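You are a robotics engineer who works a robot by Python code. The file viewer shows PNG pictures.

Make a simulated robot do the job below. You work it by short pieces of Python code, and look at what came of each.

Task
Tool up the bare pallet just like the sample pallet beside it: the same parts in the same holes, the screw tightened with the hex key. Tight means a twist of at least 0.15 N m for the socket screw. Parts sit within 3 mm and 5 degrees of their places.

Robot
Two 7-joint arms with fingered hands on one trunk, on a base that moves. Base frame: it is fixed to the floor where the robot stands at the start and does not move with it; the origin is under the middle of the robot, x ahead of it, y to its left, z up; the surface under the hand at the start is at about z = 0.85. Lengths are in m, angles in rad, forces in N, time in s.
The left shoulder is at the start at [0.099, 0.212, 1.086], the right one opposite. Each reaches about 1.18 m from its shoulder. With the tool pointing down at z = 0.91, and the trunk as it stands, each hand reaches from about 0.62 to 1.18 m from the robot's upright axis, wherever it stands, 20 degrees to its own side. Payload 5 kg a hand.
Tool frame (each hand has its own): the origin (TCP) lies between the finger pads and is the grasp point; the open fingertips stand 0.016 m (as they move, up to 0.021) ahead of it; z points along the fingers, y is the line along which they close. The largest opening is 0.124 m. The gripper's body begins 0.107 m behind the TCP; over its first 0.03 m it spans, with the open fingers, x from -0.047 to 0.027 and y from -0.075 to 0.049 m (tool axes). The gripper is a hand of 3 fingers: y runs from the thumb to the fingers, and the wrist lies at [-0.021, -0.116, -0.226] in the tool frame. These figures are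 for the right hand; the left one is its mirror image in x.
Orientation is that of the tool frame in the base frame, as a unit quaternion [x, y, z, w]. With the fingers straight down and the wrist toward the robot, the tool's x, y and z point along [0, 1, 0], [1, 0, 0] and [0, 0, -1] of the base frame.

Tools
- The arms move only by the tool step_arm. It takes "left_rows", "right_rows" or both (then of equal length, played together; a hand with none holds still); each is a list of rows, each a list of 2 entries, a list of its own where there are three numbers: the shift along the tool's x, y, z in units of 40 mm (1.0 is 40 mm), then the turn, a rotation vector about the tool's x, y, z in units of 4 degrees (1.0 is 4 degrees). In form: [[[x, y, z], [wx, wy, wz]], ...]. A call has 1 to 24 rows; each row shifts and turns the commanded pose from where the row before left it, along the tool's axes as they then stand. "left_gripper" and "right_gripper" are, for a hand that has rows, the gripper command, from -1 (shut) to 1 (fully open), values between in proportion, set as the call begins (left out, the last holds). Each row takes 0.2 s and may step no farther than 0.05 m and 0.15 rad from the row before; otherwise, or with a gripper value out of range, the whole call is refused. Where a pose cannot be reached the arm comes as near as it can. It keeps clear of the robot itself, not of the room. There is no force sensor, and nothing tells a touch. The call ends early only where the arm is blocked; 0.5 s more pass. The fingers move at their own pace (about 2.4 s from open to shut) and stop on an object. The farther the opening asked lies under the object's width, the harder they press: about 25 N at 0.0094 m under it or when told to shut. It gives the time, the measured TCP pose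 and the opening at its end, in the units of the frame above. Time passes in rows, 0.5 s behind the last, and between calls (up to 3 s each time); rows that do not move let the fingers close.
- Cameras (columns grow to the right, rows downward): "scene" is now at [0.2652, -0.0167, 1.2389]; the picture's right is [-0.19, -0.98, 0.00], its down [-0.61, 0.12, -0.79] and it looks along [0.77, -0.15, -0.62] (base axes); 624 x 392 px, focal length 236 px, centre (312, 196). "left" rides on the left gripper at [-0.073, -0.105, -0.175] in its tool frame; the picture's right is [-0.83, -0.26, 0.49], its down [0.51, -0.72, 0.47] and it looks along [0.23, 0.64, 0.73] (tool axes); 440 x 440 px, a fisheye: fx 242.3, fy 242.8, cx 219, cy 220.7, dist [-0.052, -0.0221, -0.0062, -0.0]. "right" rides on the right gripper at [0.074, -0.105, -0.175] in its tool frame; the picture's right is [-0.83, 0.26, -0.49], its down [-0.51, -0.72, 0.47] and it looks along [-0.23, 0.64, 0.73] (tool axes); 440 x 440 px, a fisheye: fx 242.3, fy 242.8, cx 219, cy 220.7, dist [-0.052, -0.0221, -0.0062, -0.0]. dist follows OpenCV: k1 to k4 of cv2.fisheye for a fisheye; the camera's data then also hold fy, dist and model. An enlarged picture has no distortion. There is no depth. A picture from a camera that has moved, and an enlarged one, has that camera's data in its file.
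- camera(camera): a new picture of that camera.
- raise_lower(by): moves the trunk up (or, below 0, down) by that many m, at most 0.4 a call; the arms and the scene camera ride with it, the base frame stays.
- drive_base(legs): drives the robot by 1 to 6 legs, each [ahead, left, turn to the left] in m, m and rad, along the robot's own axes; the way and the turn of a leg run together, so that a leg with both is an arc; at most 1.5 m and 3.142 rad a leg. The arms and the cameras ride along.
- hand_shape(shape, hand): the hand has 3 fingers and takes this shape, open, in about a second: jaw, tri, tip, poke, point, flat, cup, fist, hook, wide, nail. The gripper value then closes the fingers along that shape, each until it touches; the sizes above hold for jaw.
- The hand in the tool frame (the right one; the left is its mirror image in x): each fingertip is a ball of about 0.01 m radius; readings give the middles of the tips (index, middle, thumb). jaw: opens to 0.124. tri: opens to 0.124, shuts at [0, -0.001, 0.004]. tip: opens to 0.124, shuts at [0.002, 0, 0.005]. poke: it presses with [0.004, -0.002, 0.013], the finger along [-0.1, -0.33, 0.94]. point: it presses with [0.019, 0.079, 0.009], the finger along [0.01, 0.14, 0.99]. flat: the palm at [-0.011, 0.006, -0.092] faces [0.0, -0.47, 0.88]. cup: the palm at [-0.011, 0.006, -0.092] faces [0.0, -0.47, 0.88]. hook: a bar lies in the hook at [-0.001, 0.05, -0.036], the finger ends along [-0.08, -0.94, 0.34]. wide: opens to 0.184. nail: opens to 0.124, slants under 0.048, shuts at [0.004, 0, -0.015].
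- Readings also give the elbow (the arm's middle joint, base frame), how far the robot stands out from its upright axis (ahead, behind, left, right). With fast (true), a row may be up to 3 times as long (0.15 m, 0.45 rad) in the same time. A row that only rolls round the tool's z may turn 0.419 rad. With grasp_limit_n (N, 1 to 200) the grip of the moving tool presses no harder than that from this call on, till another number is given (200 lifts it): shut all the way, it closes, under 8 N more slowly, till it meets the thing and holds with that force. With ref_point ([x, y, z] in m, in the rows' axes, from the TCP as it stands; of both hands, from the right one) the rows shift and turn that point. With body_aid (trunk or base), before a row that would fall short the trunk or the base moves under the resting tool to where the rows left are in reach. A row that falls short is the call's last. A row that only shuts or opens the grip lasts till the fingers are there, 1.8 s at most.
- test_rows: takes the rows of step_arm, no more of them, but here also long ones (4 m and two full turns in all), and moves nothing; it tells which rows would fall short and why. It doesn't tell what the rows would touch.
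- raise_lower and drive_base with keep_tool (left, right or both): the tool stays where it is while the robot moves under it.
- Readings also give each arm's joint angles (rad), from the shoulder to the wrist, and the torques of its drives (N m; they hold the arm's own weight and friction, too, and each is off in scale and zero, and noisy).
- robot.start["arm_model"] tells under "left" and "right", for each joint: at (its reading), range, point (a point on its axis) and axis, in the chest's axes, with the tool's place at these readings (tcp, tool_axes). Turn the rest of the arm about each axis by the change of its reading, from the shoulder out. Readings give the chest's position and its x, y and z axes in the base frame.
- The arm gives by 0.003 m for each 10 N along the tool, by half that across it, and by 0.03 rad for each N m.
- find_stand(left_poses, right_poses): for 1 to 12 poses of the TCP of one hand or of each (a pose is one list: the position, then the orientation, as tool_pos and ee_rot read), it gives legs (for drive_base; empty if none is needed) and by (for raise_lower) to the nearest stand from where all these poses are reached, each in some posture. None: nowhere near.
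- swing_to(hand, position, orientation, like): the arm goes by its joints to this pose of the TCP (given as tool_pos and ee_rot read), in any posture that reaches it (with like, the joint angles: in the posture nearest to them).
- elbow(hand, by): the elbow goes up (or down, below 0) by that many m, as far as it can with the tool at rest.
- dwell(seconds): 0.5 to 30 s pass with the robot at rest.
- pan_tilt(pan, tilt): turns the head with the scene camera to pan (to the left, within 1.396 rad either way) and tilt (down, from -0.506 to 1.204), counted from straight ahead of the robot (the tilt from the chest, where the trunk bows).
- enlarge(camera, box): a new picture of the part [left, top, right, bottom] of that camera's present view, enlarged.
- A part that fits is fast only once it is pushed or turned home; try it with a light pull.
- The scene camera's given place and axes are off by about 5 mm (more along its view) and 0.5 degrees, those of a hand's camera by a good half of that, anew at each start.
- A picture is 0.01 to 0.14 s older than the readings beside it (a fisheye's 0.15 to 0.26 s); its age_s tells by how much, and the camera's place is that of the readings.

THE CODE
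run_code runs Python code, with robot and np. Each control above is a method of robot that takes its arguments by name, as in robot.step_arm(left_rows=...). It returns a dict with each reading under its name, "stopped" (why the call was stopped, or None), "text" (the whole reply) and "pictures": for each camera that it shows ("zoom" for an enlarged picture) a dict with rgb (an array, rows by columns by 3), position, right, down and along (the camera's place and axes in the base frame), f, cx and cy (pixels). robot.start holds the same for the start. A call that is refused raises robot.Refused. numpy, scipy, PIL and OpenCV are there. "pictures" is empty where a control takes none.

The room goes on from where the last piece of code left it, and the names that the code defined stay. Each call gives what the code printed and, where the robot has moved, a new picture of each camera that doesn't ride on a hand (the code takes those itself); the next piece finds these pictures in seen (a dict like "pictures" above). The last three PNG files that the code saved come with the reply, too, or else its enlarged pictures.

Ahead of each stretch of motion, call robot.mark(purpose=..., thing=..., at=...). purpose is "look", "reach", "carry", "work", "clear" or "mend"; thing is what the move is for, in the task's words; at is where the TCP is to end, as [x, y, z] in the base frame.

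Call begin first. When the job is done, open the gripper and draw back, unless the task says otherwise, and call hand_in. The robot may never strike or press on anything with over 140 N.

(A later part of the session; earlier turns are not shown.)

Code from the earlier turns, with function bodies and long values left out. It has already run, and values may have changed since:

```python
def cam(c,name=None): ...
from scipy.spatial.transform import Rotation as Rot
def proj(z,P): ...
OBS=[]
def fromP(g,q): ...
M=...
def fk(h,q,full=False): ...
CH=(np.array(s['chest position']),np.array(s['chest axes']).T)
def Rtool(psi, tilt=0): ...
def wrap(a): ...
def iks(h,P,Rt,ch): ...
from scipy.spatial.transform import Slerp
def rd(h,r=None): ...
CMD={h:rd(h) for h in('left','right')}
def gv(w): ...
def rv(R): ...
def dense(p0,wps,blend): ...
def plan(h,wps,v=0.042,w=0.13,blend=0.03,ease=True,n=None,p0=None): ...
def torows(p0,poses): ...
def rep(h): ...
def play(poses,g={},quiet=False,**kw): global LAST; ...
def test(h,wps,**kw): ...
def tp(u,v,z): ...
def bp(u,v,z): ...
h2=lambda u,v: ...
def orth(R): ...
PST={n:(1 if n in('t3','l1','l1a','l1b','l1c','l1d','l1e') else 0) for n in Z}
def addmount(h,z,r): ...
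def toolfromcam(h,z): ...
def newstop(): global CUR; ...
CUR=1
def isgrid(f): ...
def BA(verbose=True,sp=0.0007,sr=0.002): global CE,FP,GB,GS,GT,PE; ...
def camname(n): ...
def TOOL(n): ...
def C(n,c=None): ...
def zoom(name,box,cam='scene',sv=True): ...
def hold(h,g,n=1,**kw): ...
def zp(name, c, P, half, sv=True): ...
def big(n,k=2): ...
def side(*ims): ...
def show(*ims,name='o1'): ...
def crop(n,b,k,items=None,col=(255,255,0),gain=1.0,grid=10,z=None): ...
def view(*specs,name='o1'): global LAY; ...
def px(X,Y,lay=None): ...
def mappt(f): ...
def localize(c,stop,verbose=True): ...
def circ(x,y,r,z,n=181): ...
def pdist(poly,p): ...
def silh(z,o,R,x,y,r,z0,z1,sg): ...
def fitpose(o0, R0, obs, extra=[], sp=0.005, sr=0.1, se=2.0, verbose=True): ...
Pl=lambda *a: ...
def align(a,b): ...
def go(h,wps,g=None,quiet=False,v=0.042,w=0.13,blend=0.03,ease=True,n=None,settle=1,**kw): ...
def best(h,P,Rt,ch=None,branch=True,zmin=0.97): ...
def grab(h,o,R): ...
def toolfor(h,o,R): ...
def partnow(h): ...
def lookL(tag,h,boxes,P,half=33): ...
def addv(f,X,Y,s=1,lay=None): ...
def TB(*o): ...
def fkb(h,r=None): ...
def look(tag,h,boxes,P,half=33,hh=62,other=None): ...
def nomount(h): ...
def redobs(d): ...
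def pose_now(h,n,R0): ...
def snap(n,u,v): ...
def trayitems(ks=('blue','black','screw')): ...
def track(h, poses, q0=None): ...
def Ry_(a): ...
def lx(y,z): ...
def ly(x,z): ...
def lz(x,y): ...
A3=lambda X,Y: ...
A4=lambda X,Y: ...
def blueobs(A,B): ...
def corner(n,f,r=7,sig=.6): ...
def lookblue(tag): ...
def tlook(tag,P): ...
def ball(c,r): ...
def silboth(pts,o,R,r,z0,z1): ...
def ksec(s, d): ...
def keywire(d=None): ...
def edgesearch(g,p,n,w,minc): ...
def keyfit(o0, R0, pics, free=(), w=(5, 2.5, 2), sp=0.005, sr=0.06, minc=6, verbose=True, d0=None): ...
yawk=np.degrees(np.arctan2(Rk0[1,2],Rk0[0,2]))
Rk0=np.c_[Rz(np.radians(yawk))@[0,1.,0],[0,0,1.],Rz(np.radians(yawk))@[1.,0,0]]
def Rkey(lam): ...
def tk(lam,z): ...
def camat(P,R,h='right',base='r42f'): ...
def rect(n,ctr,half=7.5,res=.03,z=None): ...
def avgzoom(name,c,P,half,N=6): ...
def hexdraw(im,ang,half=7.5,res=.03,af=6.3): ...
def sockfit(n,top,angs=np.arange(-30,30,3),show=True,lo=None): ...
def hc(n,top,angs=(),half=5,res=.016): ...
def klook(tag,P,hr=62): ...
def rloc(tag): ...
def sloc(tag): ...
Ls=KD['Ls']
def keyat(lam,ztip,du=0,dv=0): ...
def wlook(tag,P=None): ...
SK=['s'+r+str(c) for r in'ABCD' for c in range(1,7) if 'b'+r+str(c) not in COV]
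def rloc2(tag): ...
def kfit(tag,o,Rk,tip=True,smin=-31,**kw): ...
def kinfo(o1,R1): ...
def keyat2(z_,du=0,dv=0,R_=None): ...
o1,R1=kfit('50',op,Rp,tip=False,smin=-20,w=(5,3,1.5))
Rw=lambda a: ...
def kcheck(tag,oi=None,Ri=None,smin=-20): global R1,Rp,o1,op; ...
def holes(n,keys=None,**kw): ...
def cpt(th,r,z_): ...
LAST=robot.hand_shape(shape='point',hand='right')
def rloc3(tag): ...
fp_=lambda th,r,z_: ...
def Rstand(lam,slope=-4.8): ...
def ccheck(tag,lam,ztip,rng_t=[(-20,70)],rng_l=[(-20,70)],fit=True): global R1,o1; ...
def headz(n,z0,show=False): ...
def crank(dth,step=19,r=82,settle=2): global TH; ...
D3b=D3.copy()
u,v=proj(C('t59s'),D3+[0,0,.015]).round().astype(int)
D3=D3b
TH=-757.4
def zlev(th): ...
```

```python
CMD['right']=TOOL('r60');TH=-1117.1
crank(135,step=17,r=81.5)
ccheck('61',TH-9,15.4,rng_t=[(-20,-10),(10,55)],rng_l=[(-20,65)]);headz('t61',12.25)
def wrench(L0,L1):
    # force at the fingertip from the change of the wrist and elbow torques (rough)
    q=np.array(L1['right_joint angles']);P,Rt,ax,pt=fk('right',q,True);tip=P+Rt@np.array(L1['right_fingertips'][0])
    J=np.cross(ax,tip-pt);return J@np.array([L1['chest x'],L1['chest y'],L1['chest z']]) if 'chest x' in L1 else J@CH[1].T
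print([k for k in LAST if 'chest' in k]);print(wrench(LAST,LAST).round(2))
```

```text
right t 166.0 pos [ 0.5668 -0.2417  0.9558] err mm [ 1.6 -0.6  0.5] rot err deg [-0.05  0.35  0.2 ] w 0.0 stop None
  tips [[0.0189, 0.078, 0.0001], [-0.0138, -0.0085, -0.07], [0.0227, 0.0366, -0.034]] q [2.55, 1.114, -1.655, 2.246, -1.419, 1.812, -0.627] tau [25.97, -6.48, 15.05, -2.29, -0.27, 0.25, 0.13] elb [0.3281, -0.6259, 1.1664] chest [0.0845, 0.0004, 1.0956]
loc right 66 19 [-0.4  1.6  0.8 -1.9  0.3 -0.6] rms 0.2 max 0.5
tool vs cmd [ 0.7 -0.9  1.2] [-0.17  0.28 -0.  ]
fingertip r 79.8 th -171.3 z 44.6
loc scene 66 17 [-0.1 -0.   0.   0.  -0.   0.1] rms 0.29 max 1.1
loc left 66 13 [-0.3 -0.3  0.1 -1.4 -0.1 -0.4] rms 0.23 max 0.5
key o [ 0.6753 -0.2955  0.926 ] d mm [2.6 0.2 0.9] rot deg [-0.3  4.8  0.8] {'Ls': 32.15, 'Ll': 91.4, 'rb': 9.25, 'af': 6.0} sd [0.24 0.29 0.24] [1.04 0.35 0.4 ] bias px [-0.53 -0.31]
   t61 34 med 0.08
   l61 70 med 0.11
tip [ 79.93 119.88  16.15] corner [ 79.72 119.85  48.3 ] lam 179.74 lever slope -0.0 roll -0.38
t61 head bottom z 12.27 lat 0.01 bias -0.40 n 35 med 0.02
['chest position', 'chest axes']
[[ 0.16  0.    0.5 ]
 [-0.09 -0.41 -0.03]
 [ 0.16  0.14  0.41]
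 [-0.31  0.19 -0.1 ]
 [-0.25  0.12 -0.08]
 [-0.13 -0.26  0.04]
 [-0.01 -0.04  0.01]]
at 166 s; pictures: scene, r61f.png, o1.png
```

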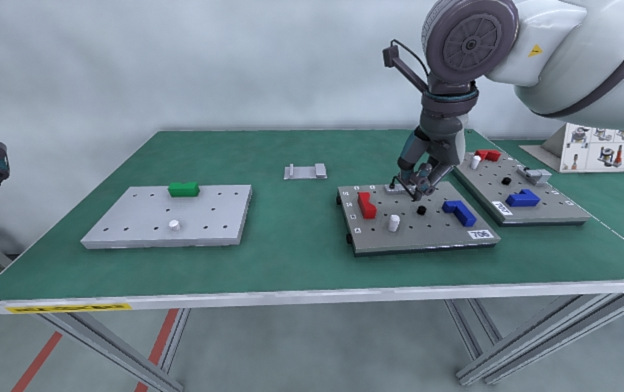

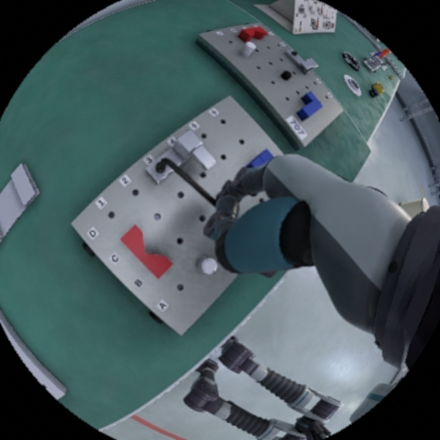

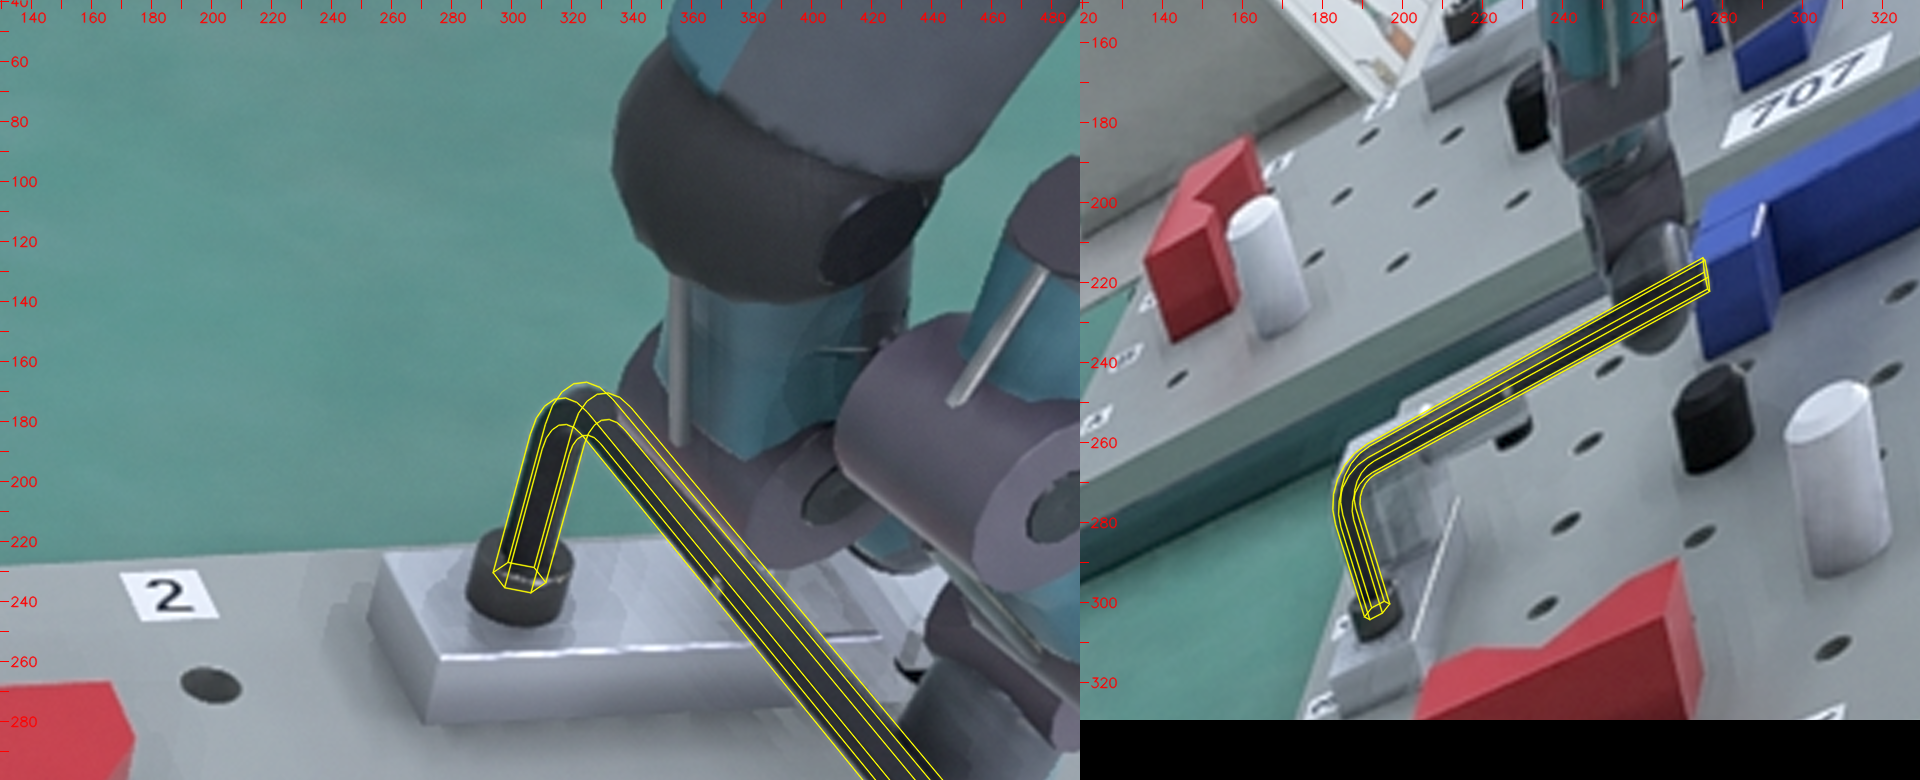

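```python
CMD['right']=TOOL('r61');TH=188.7
base=np.array(LAST['right_joint torques']);tip0=np.array(LAST['right_fingertips'][0]);TL=[]
robot.mark(purpose='work',thing='socket screw',at=fp_(122,80,44)[0].tolist())
def step(ths,r=80,z_=44):
    global TH
    play({'right':[fp_(t,r,z_) for t in ths]},quiet=True);TH=ths[-1]
    tau=np.array(LAST['right_joint torques']);d=(np.array(LAST['right_fingertips'][0])-tip0)*1000;TL.append((TH,tau,d))
    print('th',TH,'dtau',(tau-base).round(2),'tip',d.round(1),'err',((rd('right')[0]-CMD['right'][0])*1000).round(1),LAST['stopped'])
    return abs(tau[5]-base[5])>.4 or np.linalg.norm(d)>1.5 or LAST['stopped']
hit=step([182,172,164,160])
for t in(152,144,137,130,123):
    if hit: break
    hit=step([(TH+t)/2,t])
newstop();print(hit)
ccheck('62',TH-9,15.9,fit=False)
```

```text
th 160 dtau [ 1.58  0.9  -0.14 -0.96 -0.09 -0.07 -0.2 ] tip [0. 0. 0.] err [-1.1 -0.7 -1.8] None
th 152 dtau [ 2.29  0.57 -0.1  -0.71 -0.23 -0.04 -0.01] tip [0. 0. 0.] err [-0.7 -0.  -2.4] None
th 144 dtau [ 3.58  0.54  0.31 -0.08 -0.12 -0.01  0.03] tip [0. 0. 0.] err [-0.3  1.3 -2.3] None
th 137 dtau [ 3.67  2.14  0.01 -0.34 -0.04  0.17 -0.04] tip [0. 0. 0.] err [ 0.2  0.5 -2.9] None
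th 130 dtau [ 4.31  1.69  0.05  0.06 -0.06  0.16 -0.16] tip [0. 0. 0.] err [ 0.2 -1.3 -0.5] None
th 123 dtau [ 5.1   1.54  0.36 -0.66 -0.06  0.13 -0.11] tip [0. 0. 0.] err [-0.8 -0.8 -2.3] None
None
loc right 67 15 [-0.9  2.1 -0.1 -0.9  1.8  0.1] rms 0.26 max 0.7
tool vs cmd [-1.3  1.3 -1.2] [ 0.21 -0.02 -0.04]
fingertip r 81.9 th 123.3 z 42.6
loc scene 67 18 [-0.   0.  -0.   0.   0.   0.1] rms 0.13 max 0.2
loc left 67 13 [-0.3 -0.3  0.1 -1.3 -0.2 -0.4] rms 0.24 max 0.6
at 171 s; pictures: scene, r62f.png, o1.png
```

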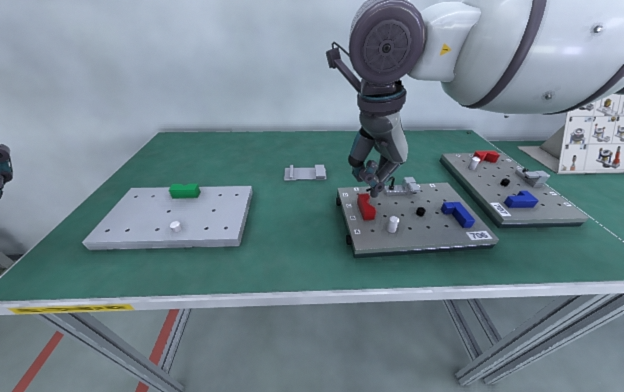

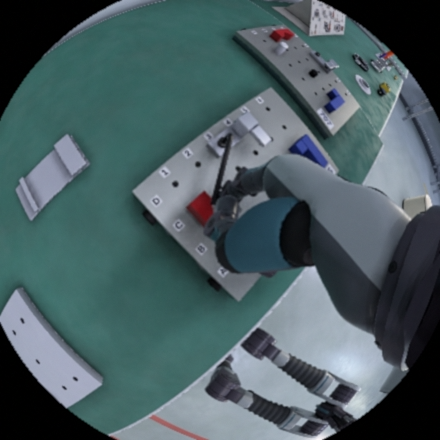

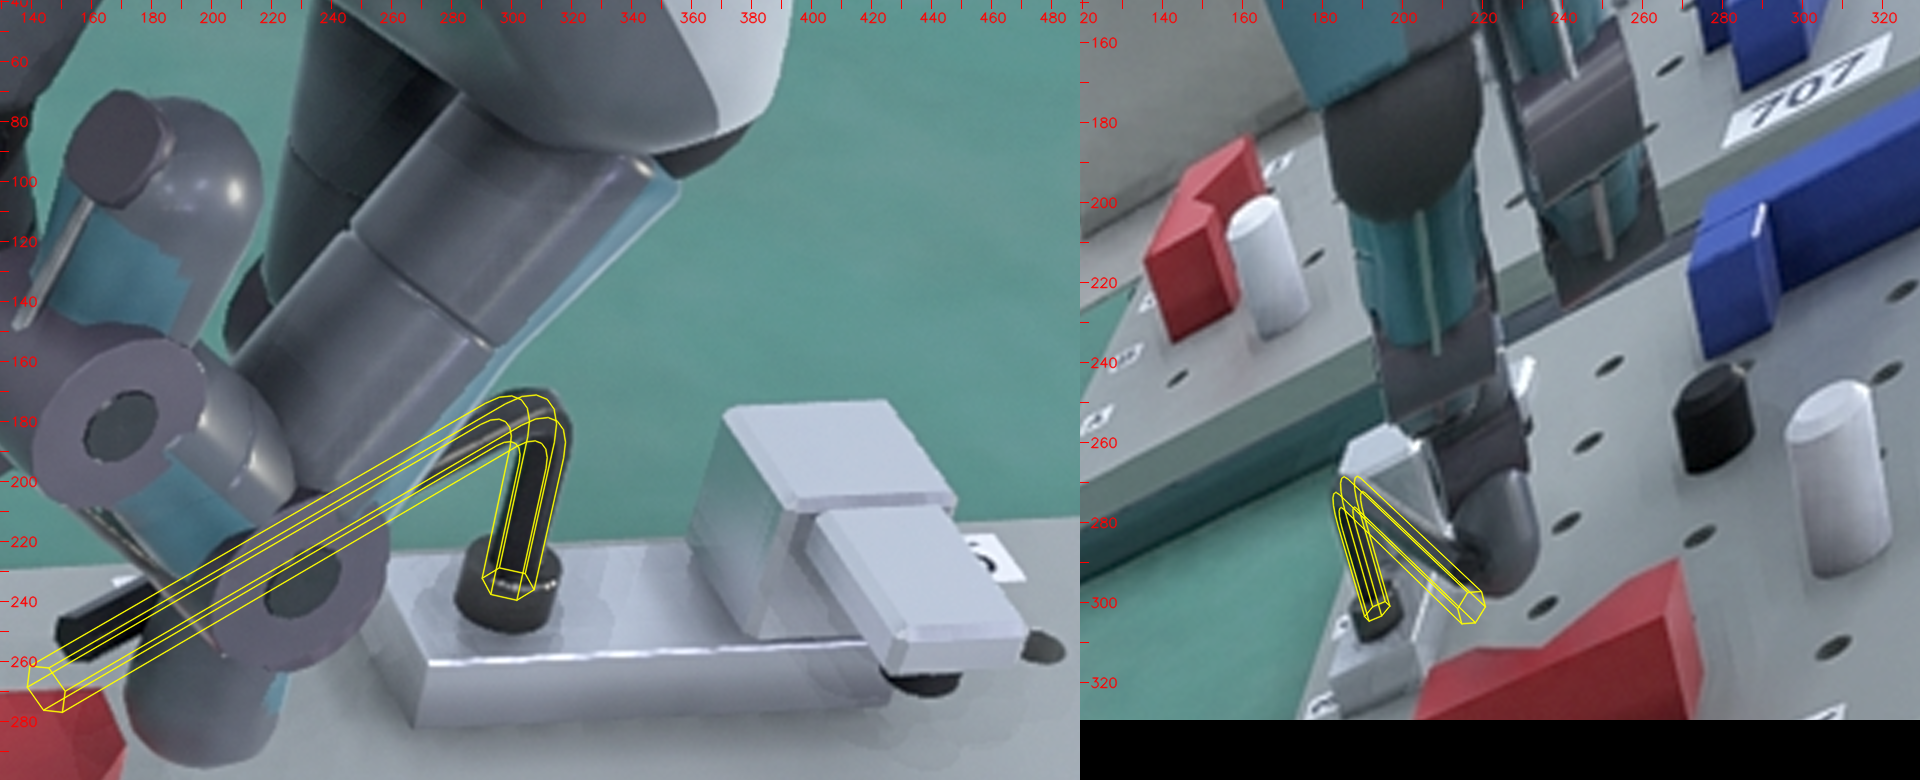

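```python
headz('t62',12.05)
CMD['right']=TOOL('r62');TH=123.3
base=np.array(LAST['right_joint torques'])
robot.mark(purpose='work',thing='socket screw',at=fp_(95,80,44)[0].tolist())
def step(ths,r=81,z_=44):
    global TH
    play({'right':[fp_(t,r,z_) for t in ths]},quiet=True);TH=ths[-1]
    tau=np.array(LAST['right_joint torques']);d=(np.array(LAST['right_fingertips'][0])-tip0)*1000;TL.append((TH,tau,d))
    print('th',TH,'dtau',(tau-base).round(2),'tip',d.round(1),'err',((rd('right')[0]-CMD['right'][0])*1000).round(1),LAST['stopped'])
    return abs(tau[5]-base[5])>.3 or abs(tau[4]-base[4])>.35 or np.linalg.norm(d)>1.2 or bool(LAST['stopped'])
for t in(116,109,102,95,88):
    hit=step([(TH+t)/2,t])
    if hit: break
newstop();print(hit)
ccheck('63',TH-9,15.9,fit=False);headz('t63',12)
zp('r63n','right',bp(70,115,35),55,False);view(('r63n',(0,0,440,440),2,[(M['key'],o1,R1)],(255,255,0),1.4),name='o2')
```

```text
t62 head bottom z 12.06 lat -0.00 bias -0.40 n 35 med 0.04
th 116 dtau [ 1.11  0.52  0.26 -0.01 -0.12 -0.24  0.1 ] tip [0. 0. 0.] err [ 0.9 -2.3  0.5] None
th 109 dtau [ 1.59  0.64  0.37  0.33 -0.19 -0.24  0.03] tip [0. 0. 0.] err [ 1.8 -0.1  0.3] None
th 102 dtau [ 1.99  1.46  0.64  0.16 -0.09 -0.13  0.04] tip [0. 0. 0.] err [ 1.6 -0.5 -2.3] None
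th 95 dtau [ 1.8   0.62  0.21  0.31 -0.19 -0.14  0.  ] tip [0. 0. 0.] err [ 0.6 -2.1  0.5] None
th 88 dtau [ 2.09  1.09  1.    0.84 -0.16 -0.13  0.  ] tip [0. 0. 0.] err [ 1.1 -1.6  1.3] None
False
loc right 68 14 [-1.8  0.5  0.2 -1.2  2.2 -0.7] rms 0.18 max 0.5
tool vs cmd [ 0.1 -0.5  1. ] [ 0.18  0.05 -0.06]
fingertip r 80.6 th 88.0 z 44.7
loc scene 68 20 [-0. -0.  0. -0.  0.  0.] rms 0.17 max 0.3
loc left 68 12 [-0.2 -0.2  0.1 -1.4 -0.2 -0.5] rms 0.17 max 0.4
t63 head bottom z 11.97 lat -0.01 bias -0.40 n 35 med 0.04
at 175 s; pictures: scene, r63f.png, o1.png, o2.png
```

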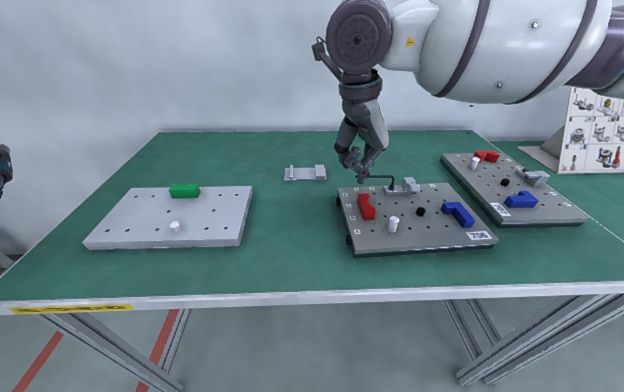

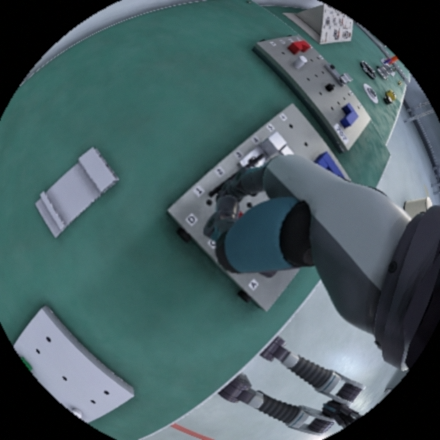

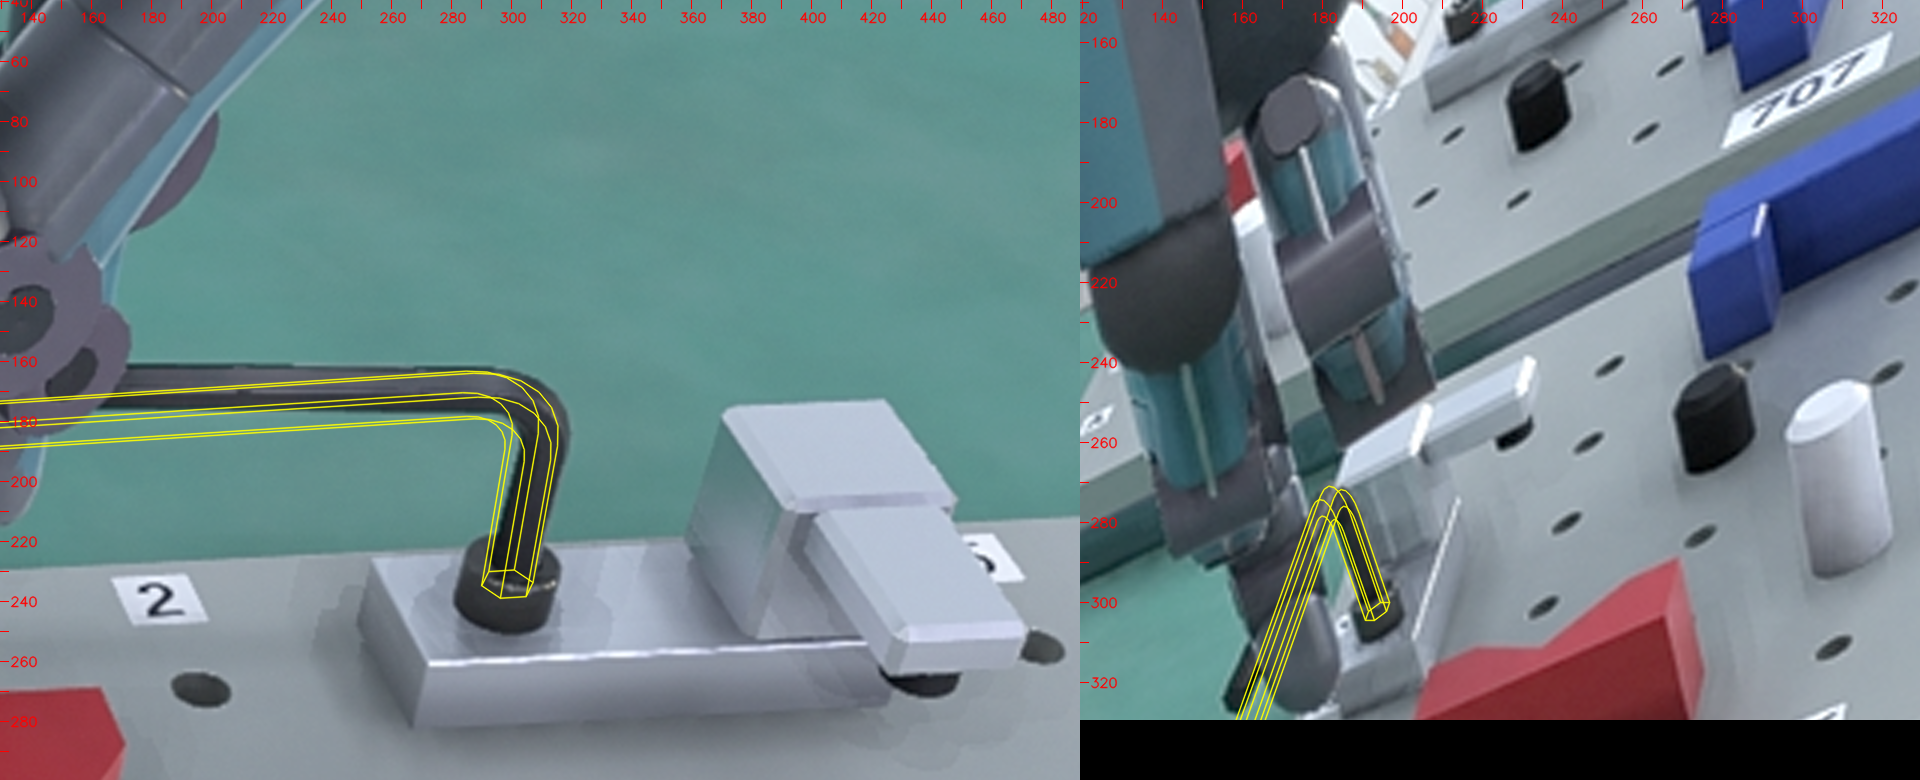

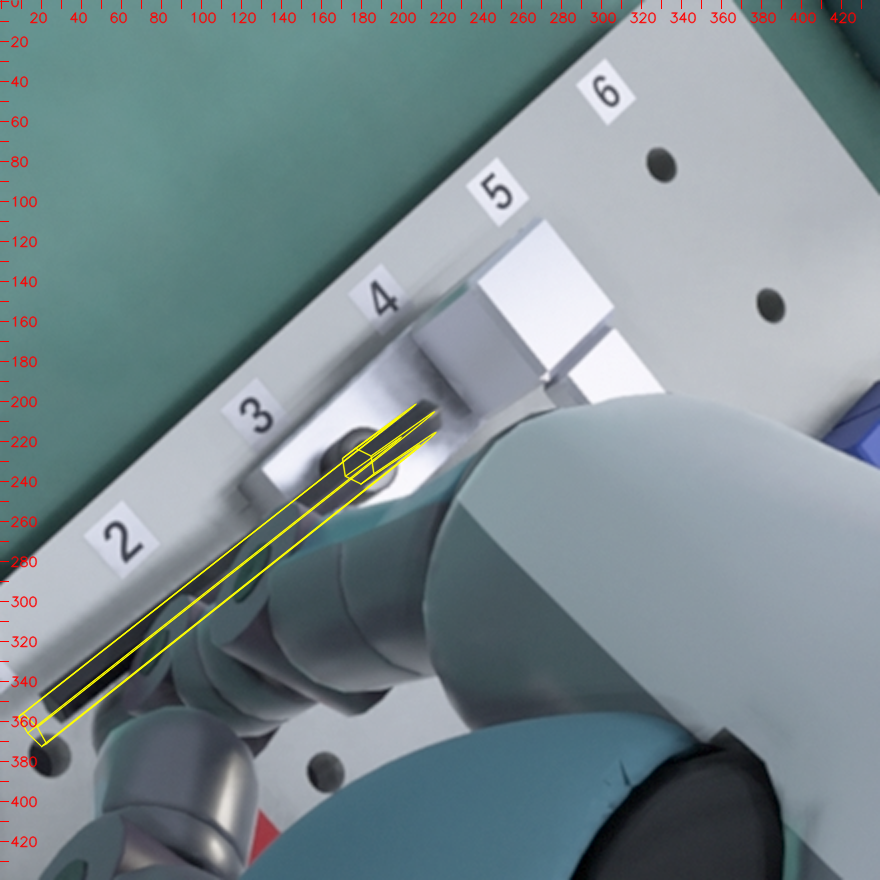

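```python
R1=Rstand(78,0);o1=bp(80,120,15.8)-R1[:,2]*Ls/1000
o1,R1,_=keyfit(o1,R1,{'t63':[(-20,50)],'l63':[(-22,-10)],'r63n':[(72,90),'end']},w=(5,3,1.5),minc=3);kinfo(o1,R1)
lamk=np.degrees(np.arctan2(R1[1,0],R1[0,0]))
Rrel=Rtool(yawk,30).T@Rk0;prel=np.array([-.052,0,.0045])
def gripat(o,R): 
    Rt=R@Rrel.T;return o-Rt@prel,Rt
Pg_,Rg_=gripat(bp(80,120,48),Rkey(lamk))
CMD['right']=TOOL('r63');P0,R0=CMD['right']
back=np.array([np.cos(np.radians(178)),np.sin(np.radians(178)),0])
psA=[(P0+back*d+[0,0,h_],R0) for d,h_ in((.005,.003),(.007,.018),(.007,.036),(.007,.045))]
Ppre=Pg_-Rg_[:,2]*.026
wps=[(Ppre+[0,0,.055]+Rg_[:,2]*-.005,Slerp([0,1],Rot.from_matrix([R0,Rg_]))([.85]).as_matrix()[0]),(Ppre,Rg_)]
psB=plan('right',wps,v=.03,w=.125,blend=.02,p0=psA[-1]);tr=track('right',psA+psB)
for i,((P_,R_),t) in enumerate(zip(psB,tr[4:])):
    w_=max(.02,.124-.052*(.2*i-.1));F=np.array([[.009,w_/2+.01,.005],[-.016,w_/2+.01,.005],[0,-w_/2-.01,.004],[0,w_/2+.033,-.036]])
    Q=P_+F@R_.T;q=(Q-o1)@R1*1000;print(P_,round(w_,3),'low',((Q[:,2].min()-GB[2])*1000-10).round(),'to lever',np.hypot(q[:,1],q[:,2]).round(),t[1])
```

```text
key o [ 0.6758 -0.2957  0.9252] d mm [ 0.4  0.1 -0.4] rot deg [0.2 0.1 0.5] {'Ls': 32.15, 'Ll': 91.4, 'rb': 9.25, 'af': 6.0} sd [0.34 0.17 0.21] [0.33 1.05 0.26] bias px [-0.29 -0.42 -0.48]
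   t63 58 med 0.14
   l63 10 med 0.09
   r63n 17 med 0.12
tip [ 79.75 120.3   15.4 ] corner [ 79.88 120.35  47.54] lam 78.54 lever slope 0.23 roll -0.1
[ 0.6446 -0.1546  1.0018] 0.129 low 75.0 to lever [ 45.  61. 137.  65.] 0.25
[ 0.6525 -0.1653  1.0014] 0.119 low 74.0 to lever [ 39.  51. 133.  60.] 0.26
[ 0.6603 -0.1759  1.001 ] 0.108 low 73.0 to lever [ 36.  44. 128.  60.] 0.25
[ 0.6682 -0.1865  1.0007] 0.098 low 73.0 to lever [ 36.  40. 123.  63.] 0.25
[ 0.6761 -0.1972  1.0003] 0.088 low 74.0 to lever [ 38.  38. 117.  68.] 0.23
[ 0.684  -0.2078  0.9999] 0.077 low 75.0 to lever [ 42.  40. 111.  74.] 0.26
[ 0.6919 -0.2184  0.9996] 0.067 low 77.0 to lever [ 47.  44. 106.  81.] 0.23
[ 0.6997 -0.2291  0.9992] 0.056 low 79.0 to lever [ 52.  49. 101.  88.] 0.25
[ 0.7073 -0.2393  0.9984] 0.046 low 81.0 to lever [57. 54. 96. 94.] 0.25
[ 0.7124 -0.2465  0.994 ] 0.036 low 80.0 to lever [58. 56. 89. 96.] 0.25
[ 0.7137 -0.2505  0.969 ] 0.025 low 59.0 to lever [43. 41. 62. 86.] 0.27
[ 0.7123 -0.2502  0.9494] 0.02 low 42.0 to lever [33. 32. 41. 80.] 0.26
[ 0.7117 -0.2501  0.941 ] 0.02 low 33.0 to lever [32. 32. 33. 79.] 0.26
at 175 s; pictures: none, as the robot has not moved
```

```python
robot.mark(purpose='reach',thing='hex key',at=Pg_.tolist())
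play({'right':psA},quiet=True)
LAST=robot.hand_shape(shape='jaw',hand='right')
play({'right':psB+[psB[-1]]*3},{'right':gv(.02)});newstop()
def gcheck(tag,lam,slope,rt,rl,rr,ztip=15.6,fit=True):
    global o1,R1
    n='r'+tag;cam('right',n+'f');PST[n+'f']=CUR;zoom(n,(150,200,274,324),'right',False);holes(n)
    zp(n+'a','right',bp(40,40,0),60,False);holes(n+'a');zp(n+'b','right',bp(160,80,0),50,False);holes(n+'b');localize('right',CUR)
    P,R=TOOL(n);print('tool vs cmd',((P-CMD['right'][0])*1000).round(1),np.degrees(rv(R@CMD['right'][1].T)).round(2))
    Pc=bp(55,125,35);zp('t'+tag,'scene',Pc,33,False);zp('l'+tag,'left',Pc,37,False);holes('t'+tag);holes('l'+tag);sloc(tag)
    R1=Rstand(lam,slope);o1=bp(80,120,ztip)-R1[:,2]*Ls/1000
    if fit: o1,R1,_=keyfit(o1,R1,{'t'+tag:rt,'l'+tag:rl,n:rr},w=(8,4,2,1.5),minc=3);kinfo(o1,R1)
    it=[(M['key'],o1,R1)]
    view(('t'+tag,(100,60,460,300),3,it,(255,255,0),1.3),(n,(0,0,440,440),2,it,(255,255,0),1.3),name='o1')
    view(('l'+tag,(100,150,330,360),4,it,(255,255,0),1.3),(n+'f',(0,0,440,440),2),name='o2')
    return P,R
P,R=gcheck('64',lamk,-3,[(-20,88),'end'],[(-22,-10),(40,88)],[(50,90),'end'])
```

```text
right t 180.6 pos [ 0.7102 -0.2524  0.9409] err mm [-1.5 -2.3 -0.1] rot err deg [ 0.08 -0.32 -0.04] w 0.0198 stop None
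  tips [[0.0084, 0.0193, 0.0053], [-0.0166, 0.0196, 0.0052], [-0.0001, -0.0215, 0.0035]] q [2.347, 0.782, -1.684, 1.395, -1.168, 1.854, -2.292] tau [40.9, -1.57, 16.95, -0.65, 0.72, 0.24, -0.01] elb [0.4572, -0.5249, 1.1441] chest [0.0809, 0.0005, 1.1062]
loc right 69 18 [-0.3  1.3  0.7 -0.5  1.9  0.8] rms 0.26 max 1.1
tool vs cmd [ 0.4 -2.1  0.4] [-0.02 -0.24  0.12]
loc scene 69 19 [-0. -0.  0.  0. -0. -0.] rms 0.14 max 0.3
loc left 69 14 [-0.3 -0.2  0.2 -2.1 -0.3 -0.3] rms 0.34 max 1.2
key o [ 0.6768 -0.2934  0.9249] d mm [ 1.   0.7 -0.5] rot deg [-2.2  1.   3.6] {'Ls': 32.15, 'Ll': 91.4, 'rb': 9.25, 'af': 6.0} sd [0.22 0.12 0.17] [0.27 0.99 0.13] bias px [-0.3  -0.19  0.12]
   t64 90 med 0.23
   l64 50 med 0.09
   r64 20 med 0.17
tip [ 80.48 120.63  15.18] corner [ 77.5  121.07  47.18] lam 82.15 lever slope -5.34 roll -0.62
at 181 s; pictures: scene, r64f.png, o1.png, o2.png
```

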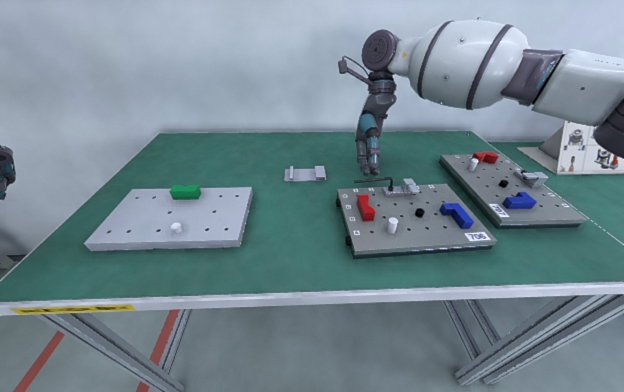

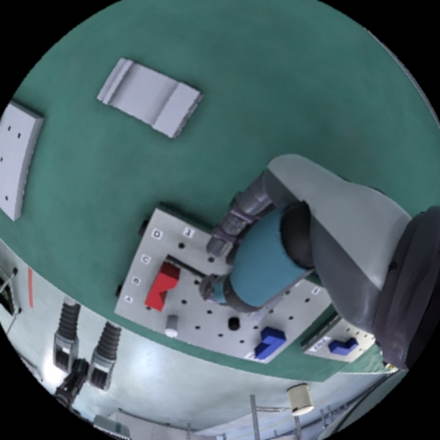

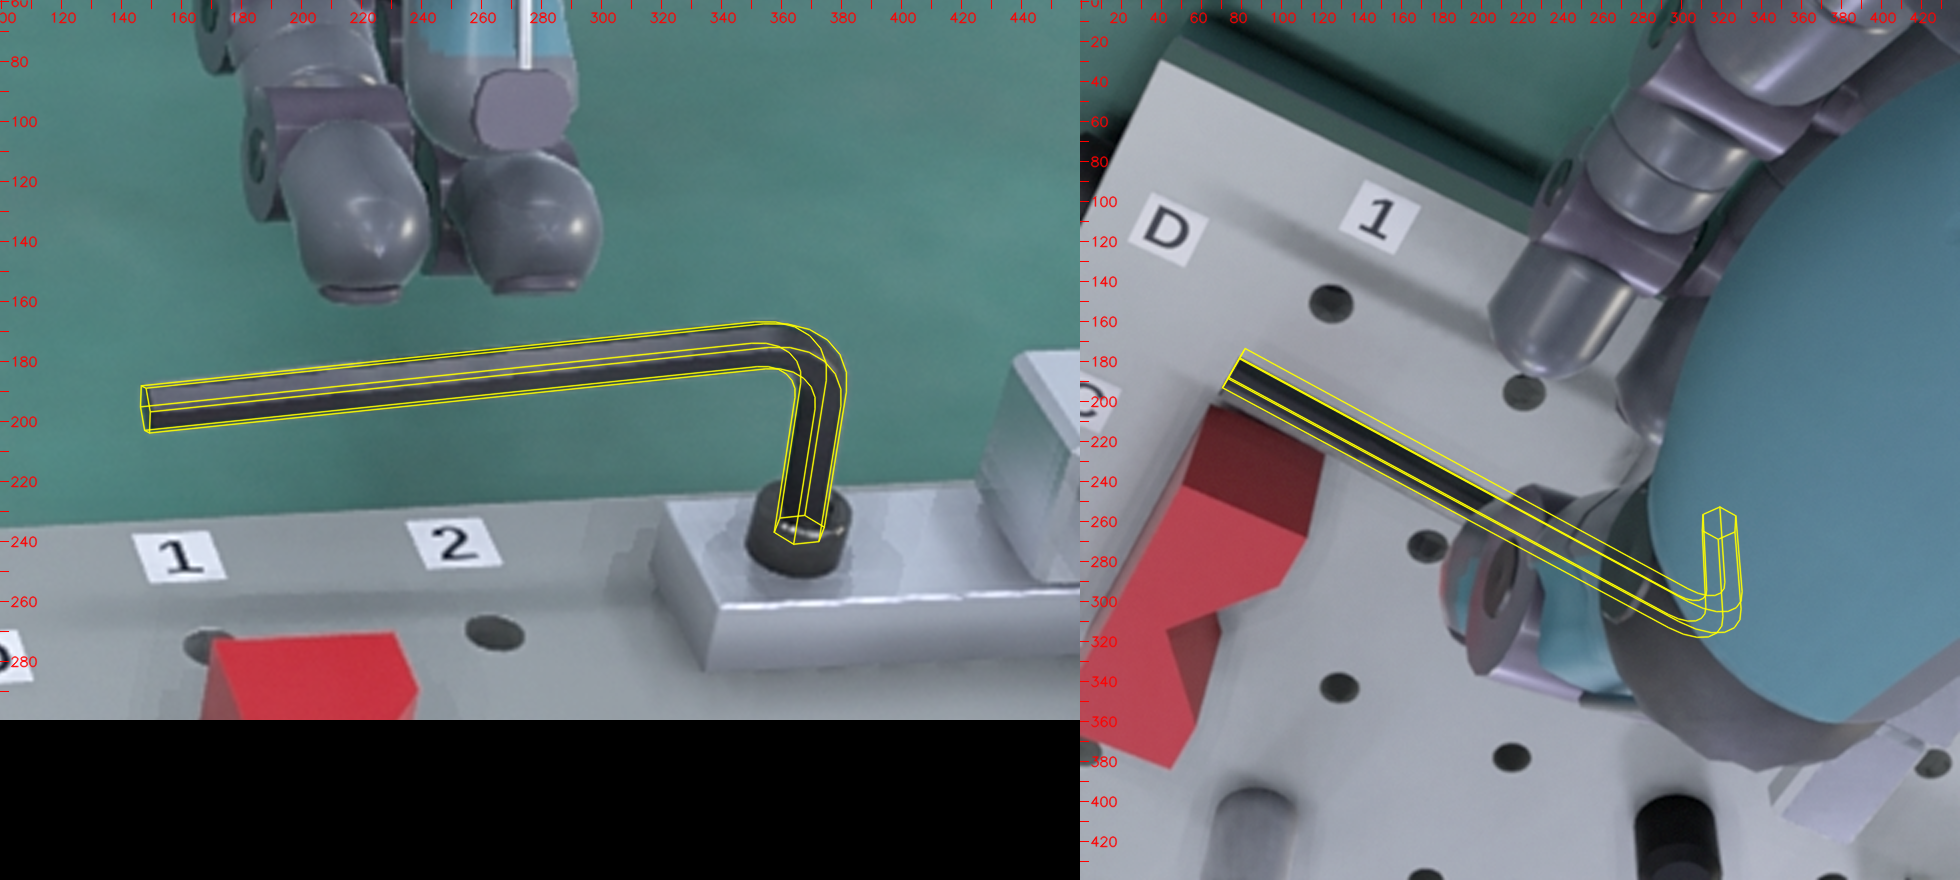

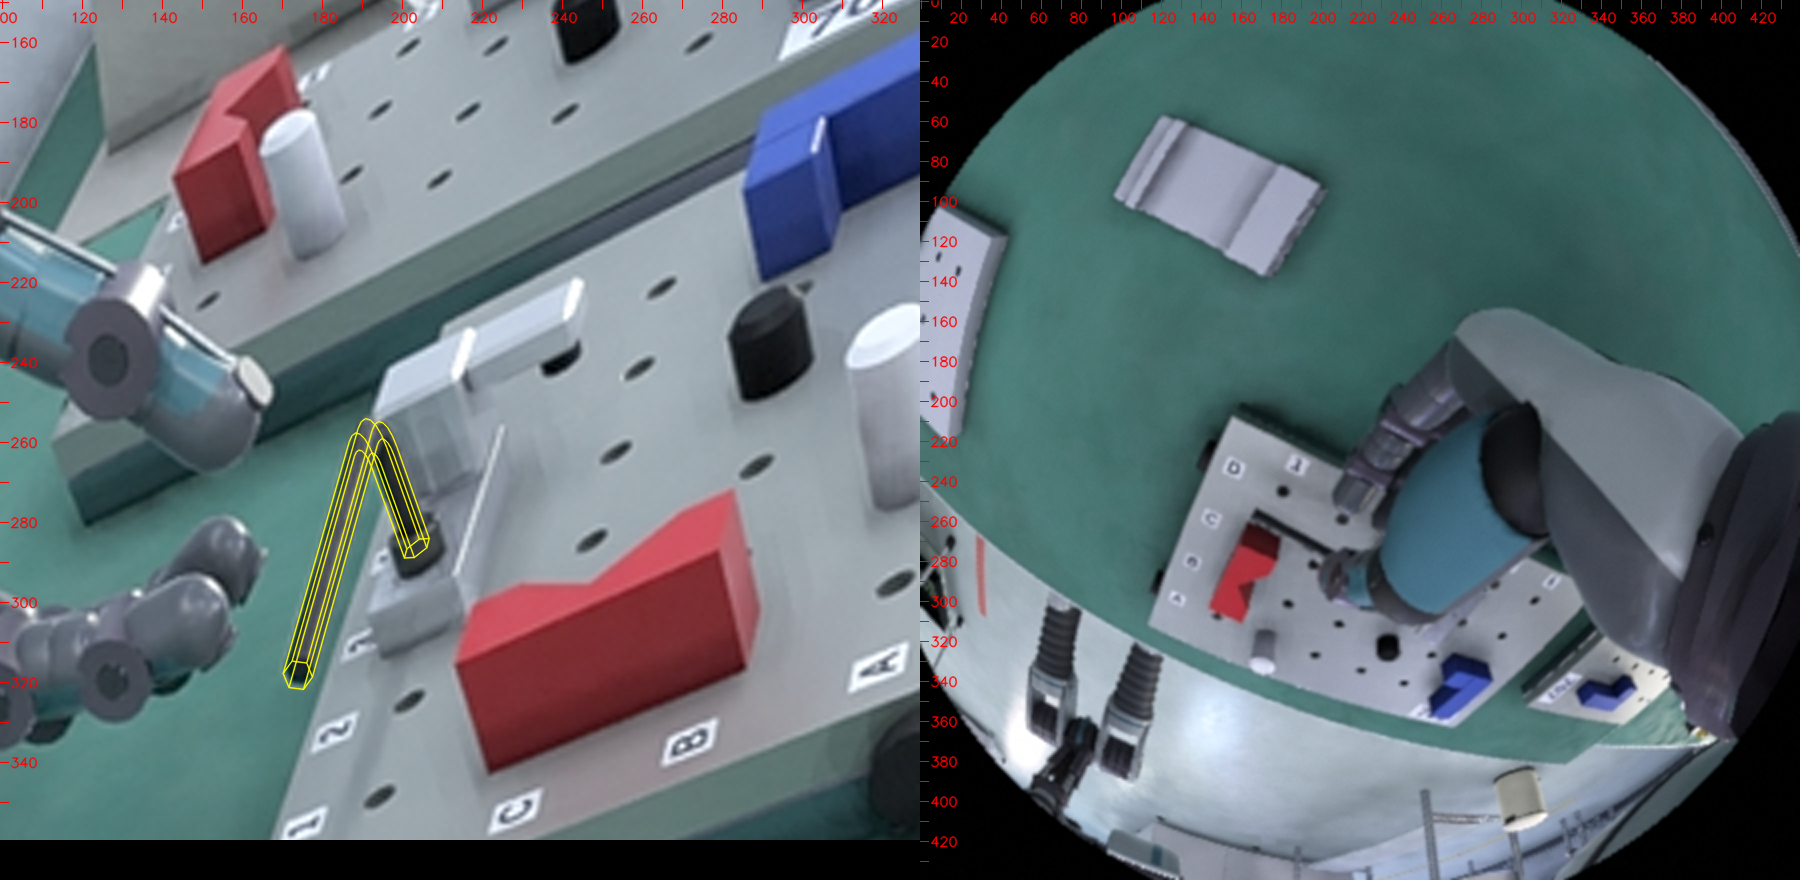

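```python
CMD['right']=TOOL('r64');prel=np.array([-.052,0,.0047])
lamk=82.3;Rq=Rstand(lamk,-4.5);oq=bp(80,120.2,15.5)-Rq[:,2]*Ls/1000
Pg_,Rg_=gripat(oq,Rq)
robot.mark(purpose='reach',thing='hex key',at=Pg_.tolist())
go('right',[(Pg_-Rg_[:,2]*.014,Rg_),(Pg_,Rg_)],v=.009,blend=.004,settle=2)
P,R=gcheck('65',lamk,-5,[(-20,20),(72,88),'end'],[(-22,-10),(75,88)],[(68,90),'end'])
print('key at grip in tool',((o1+R1[:,0]*.052-P)@R*1000).round(1))
```

```text
right t 182.3 pos [ 0.6872 -0.2409  0.9237] err mm [0.2 1.4 0.2] rot err deg [-0.11  0.11 -0.14] w 0.0198 stop None
  tips [[0.0084, 0.0193, 0.0053], [-0.0166, 0.0196, 0.0052], [-0.0001, -0.0215, 0.0035]] q [2.389, 0.764, -1.789, 1.473, -1.173, 1.833, -2.274] tau [41.11, -2.4, 16.58, -1.68, 0.61, 0.44, -0.01] elb [0.4612, -0.5173, 1.1619] chest [0.0805, -0.0003, 1.108]
loc right 70 13 [-1.   0.3  0.4 -0.8 -0.5  0.6] rms 0.16 max 0.3
tool vs cmd [ 1.2  1.  -0.7] [-0.22  0.15 -0.14]
loc scene 70 19 [ 0.  -0.   0.   0.1 -0.   0. ] rms 0.16 max 0.3
loc left 70 13 [-0.3 -0.2  0.1 -1.6 -0.3 -0.2] rms 0.22 max 0.6
key o [ 0.6762 -0.2932  0.9252] d mm [ 0.3 -0.2 -0.1] rot deg [ 0.  -0.2  0.3] {'Ls': 32.15, 'Ll': 91.4, 'rb': 9.25, 'af': 6.0} sd [0.27 0.12 0.2 ] [0.27 1.01 0.15] bias px [-0.4  -0.64 -0.14]
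   t65 50 med 0.22
   l65 21 med 0.19
   r65 17 med 0.13
tip [ 80.12 120.48  15.51] corner [ 77.35 120.45  47.53] lam 82.56 lever slope -4.94 roll 0.17
key at grip in tool [-1.1 -0.8  5.5]
at 182 s; pictures: scene, r65f.png, o1.png, o2.png
```

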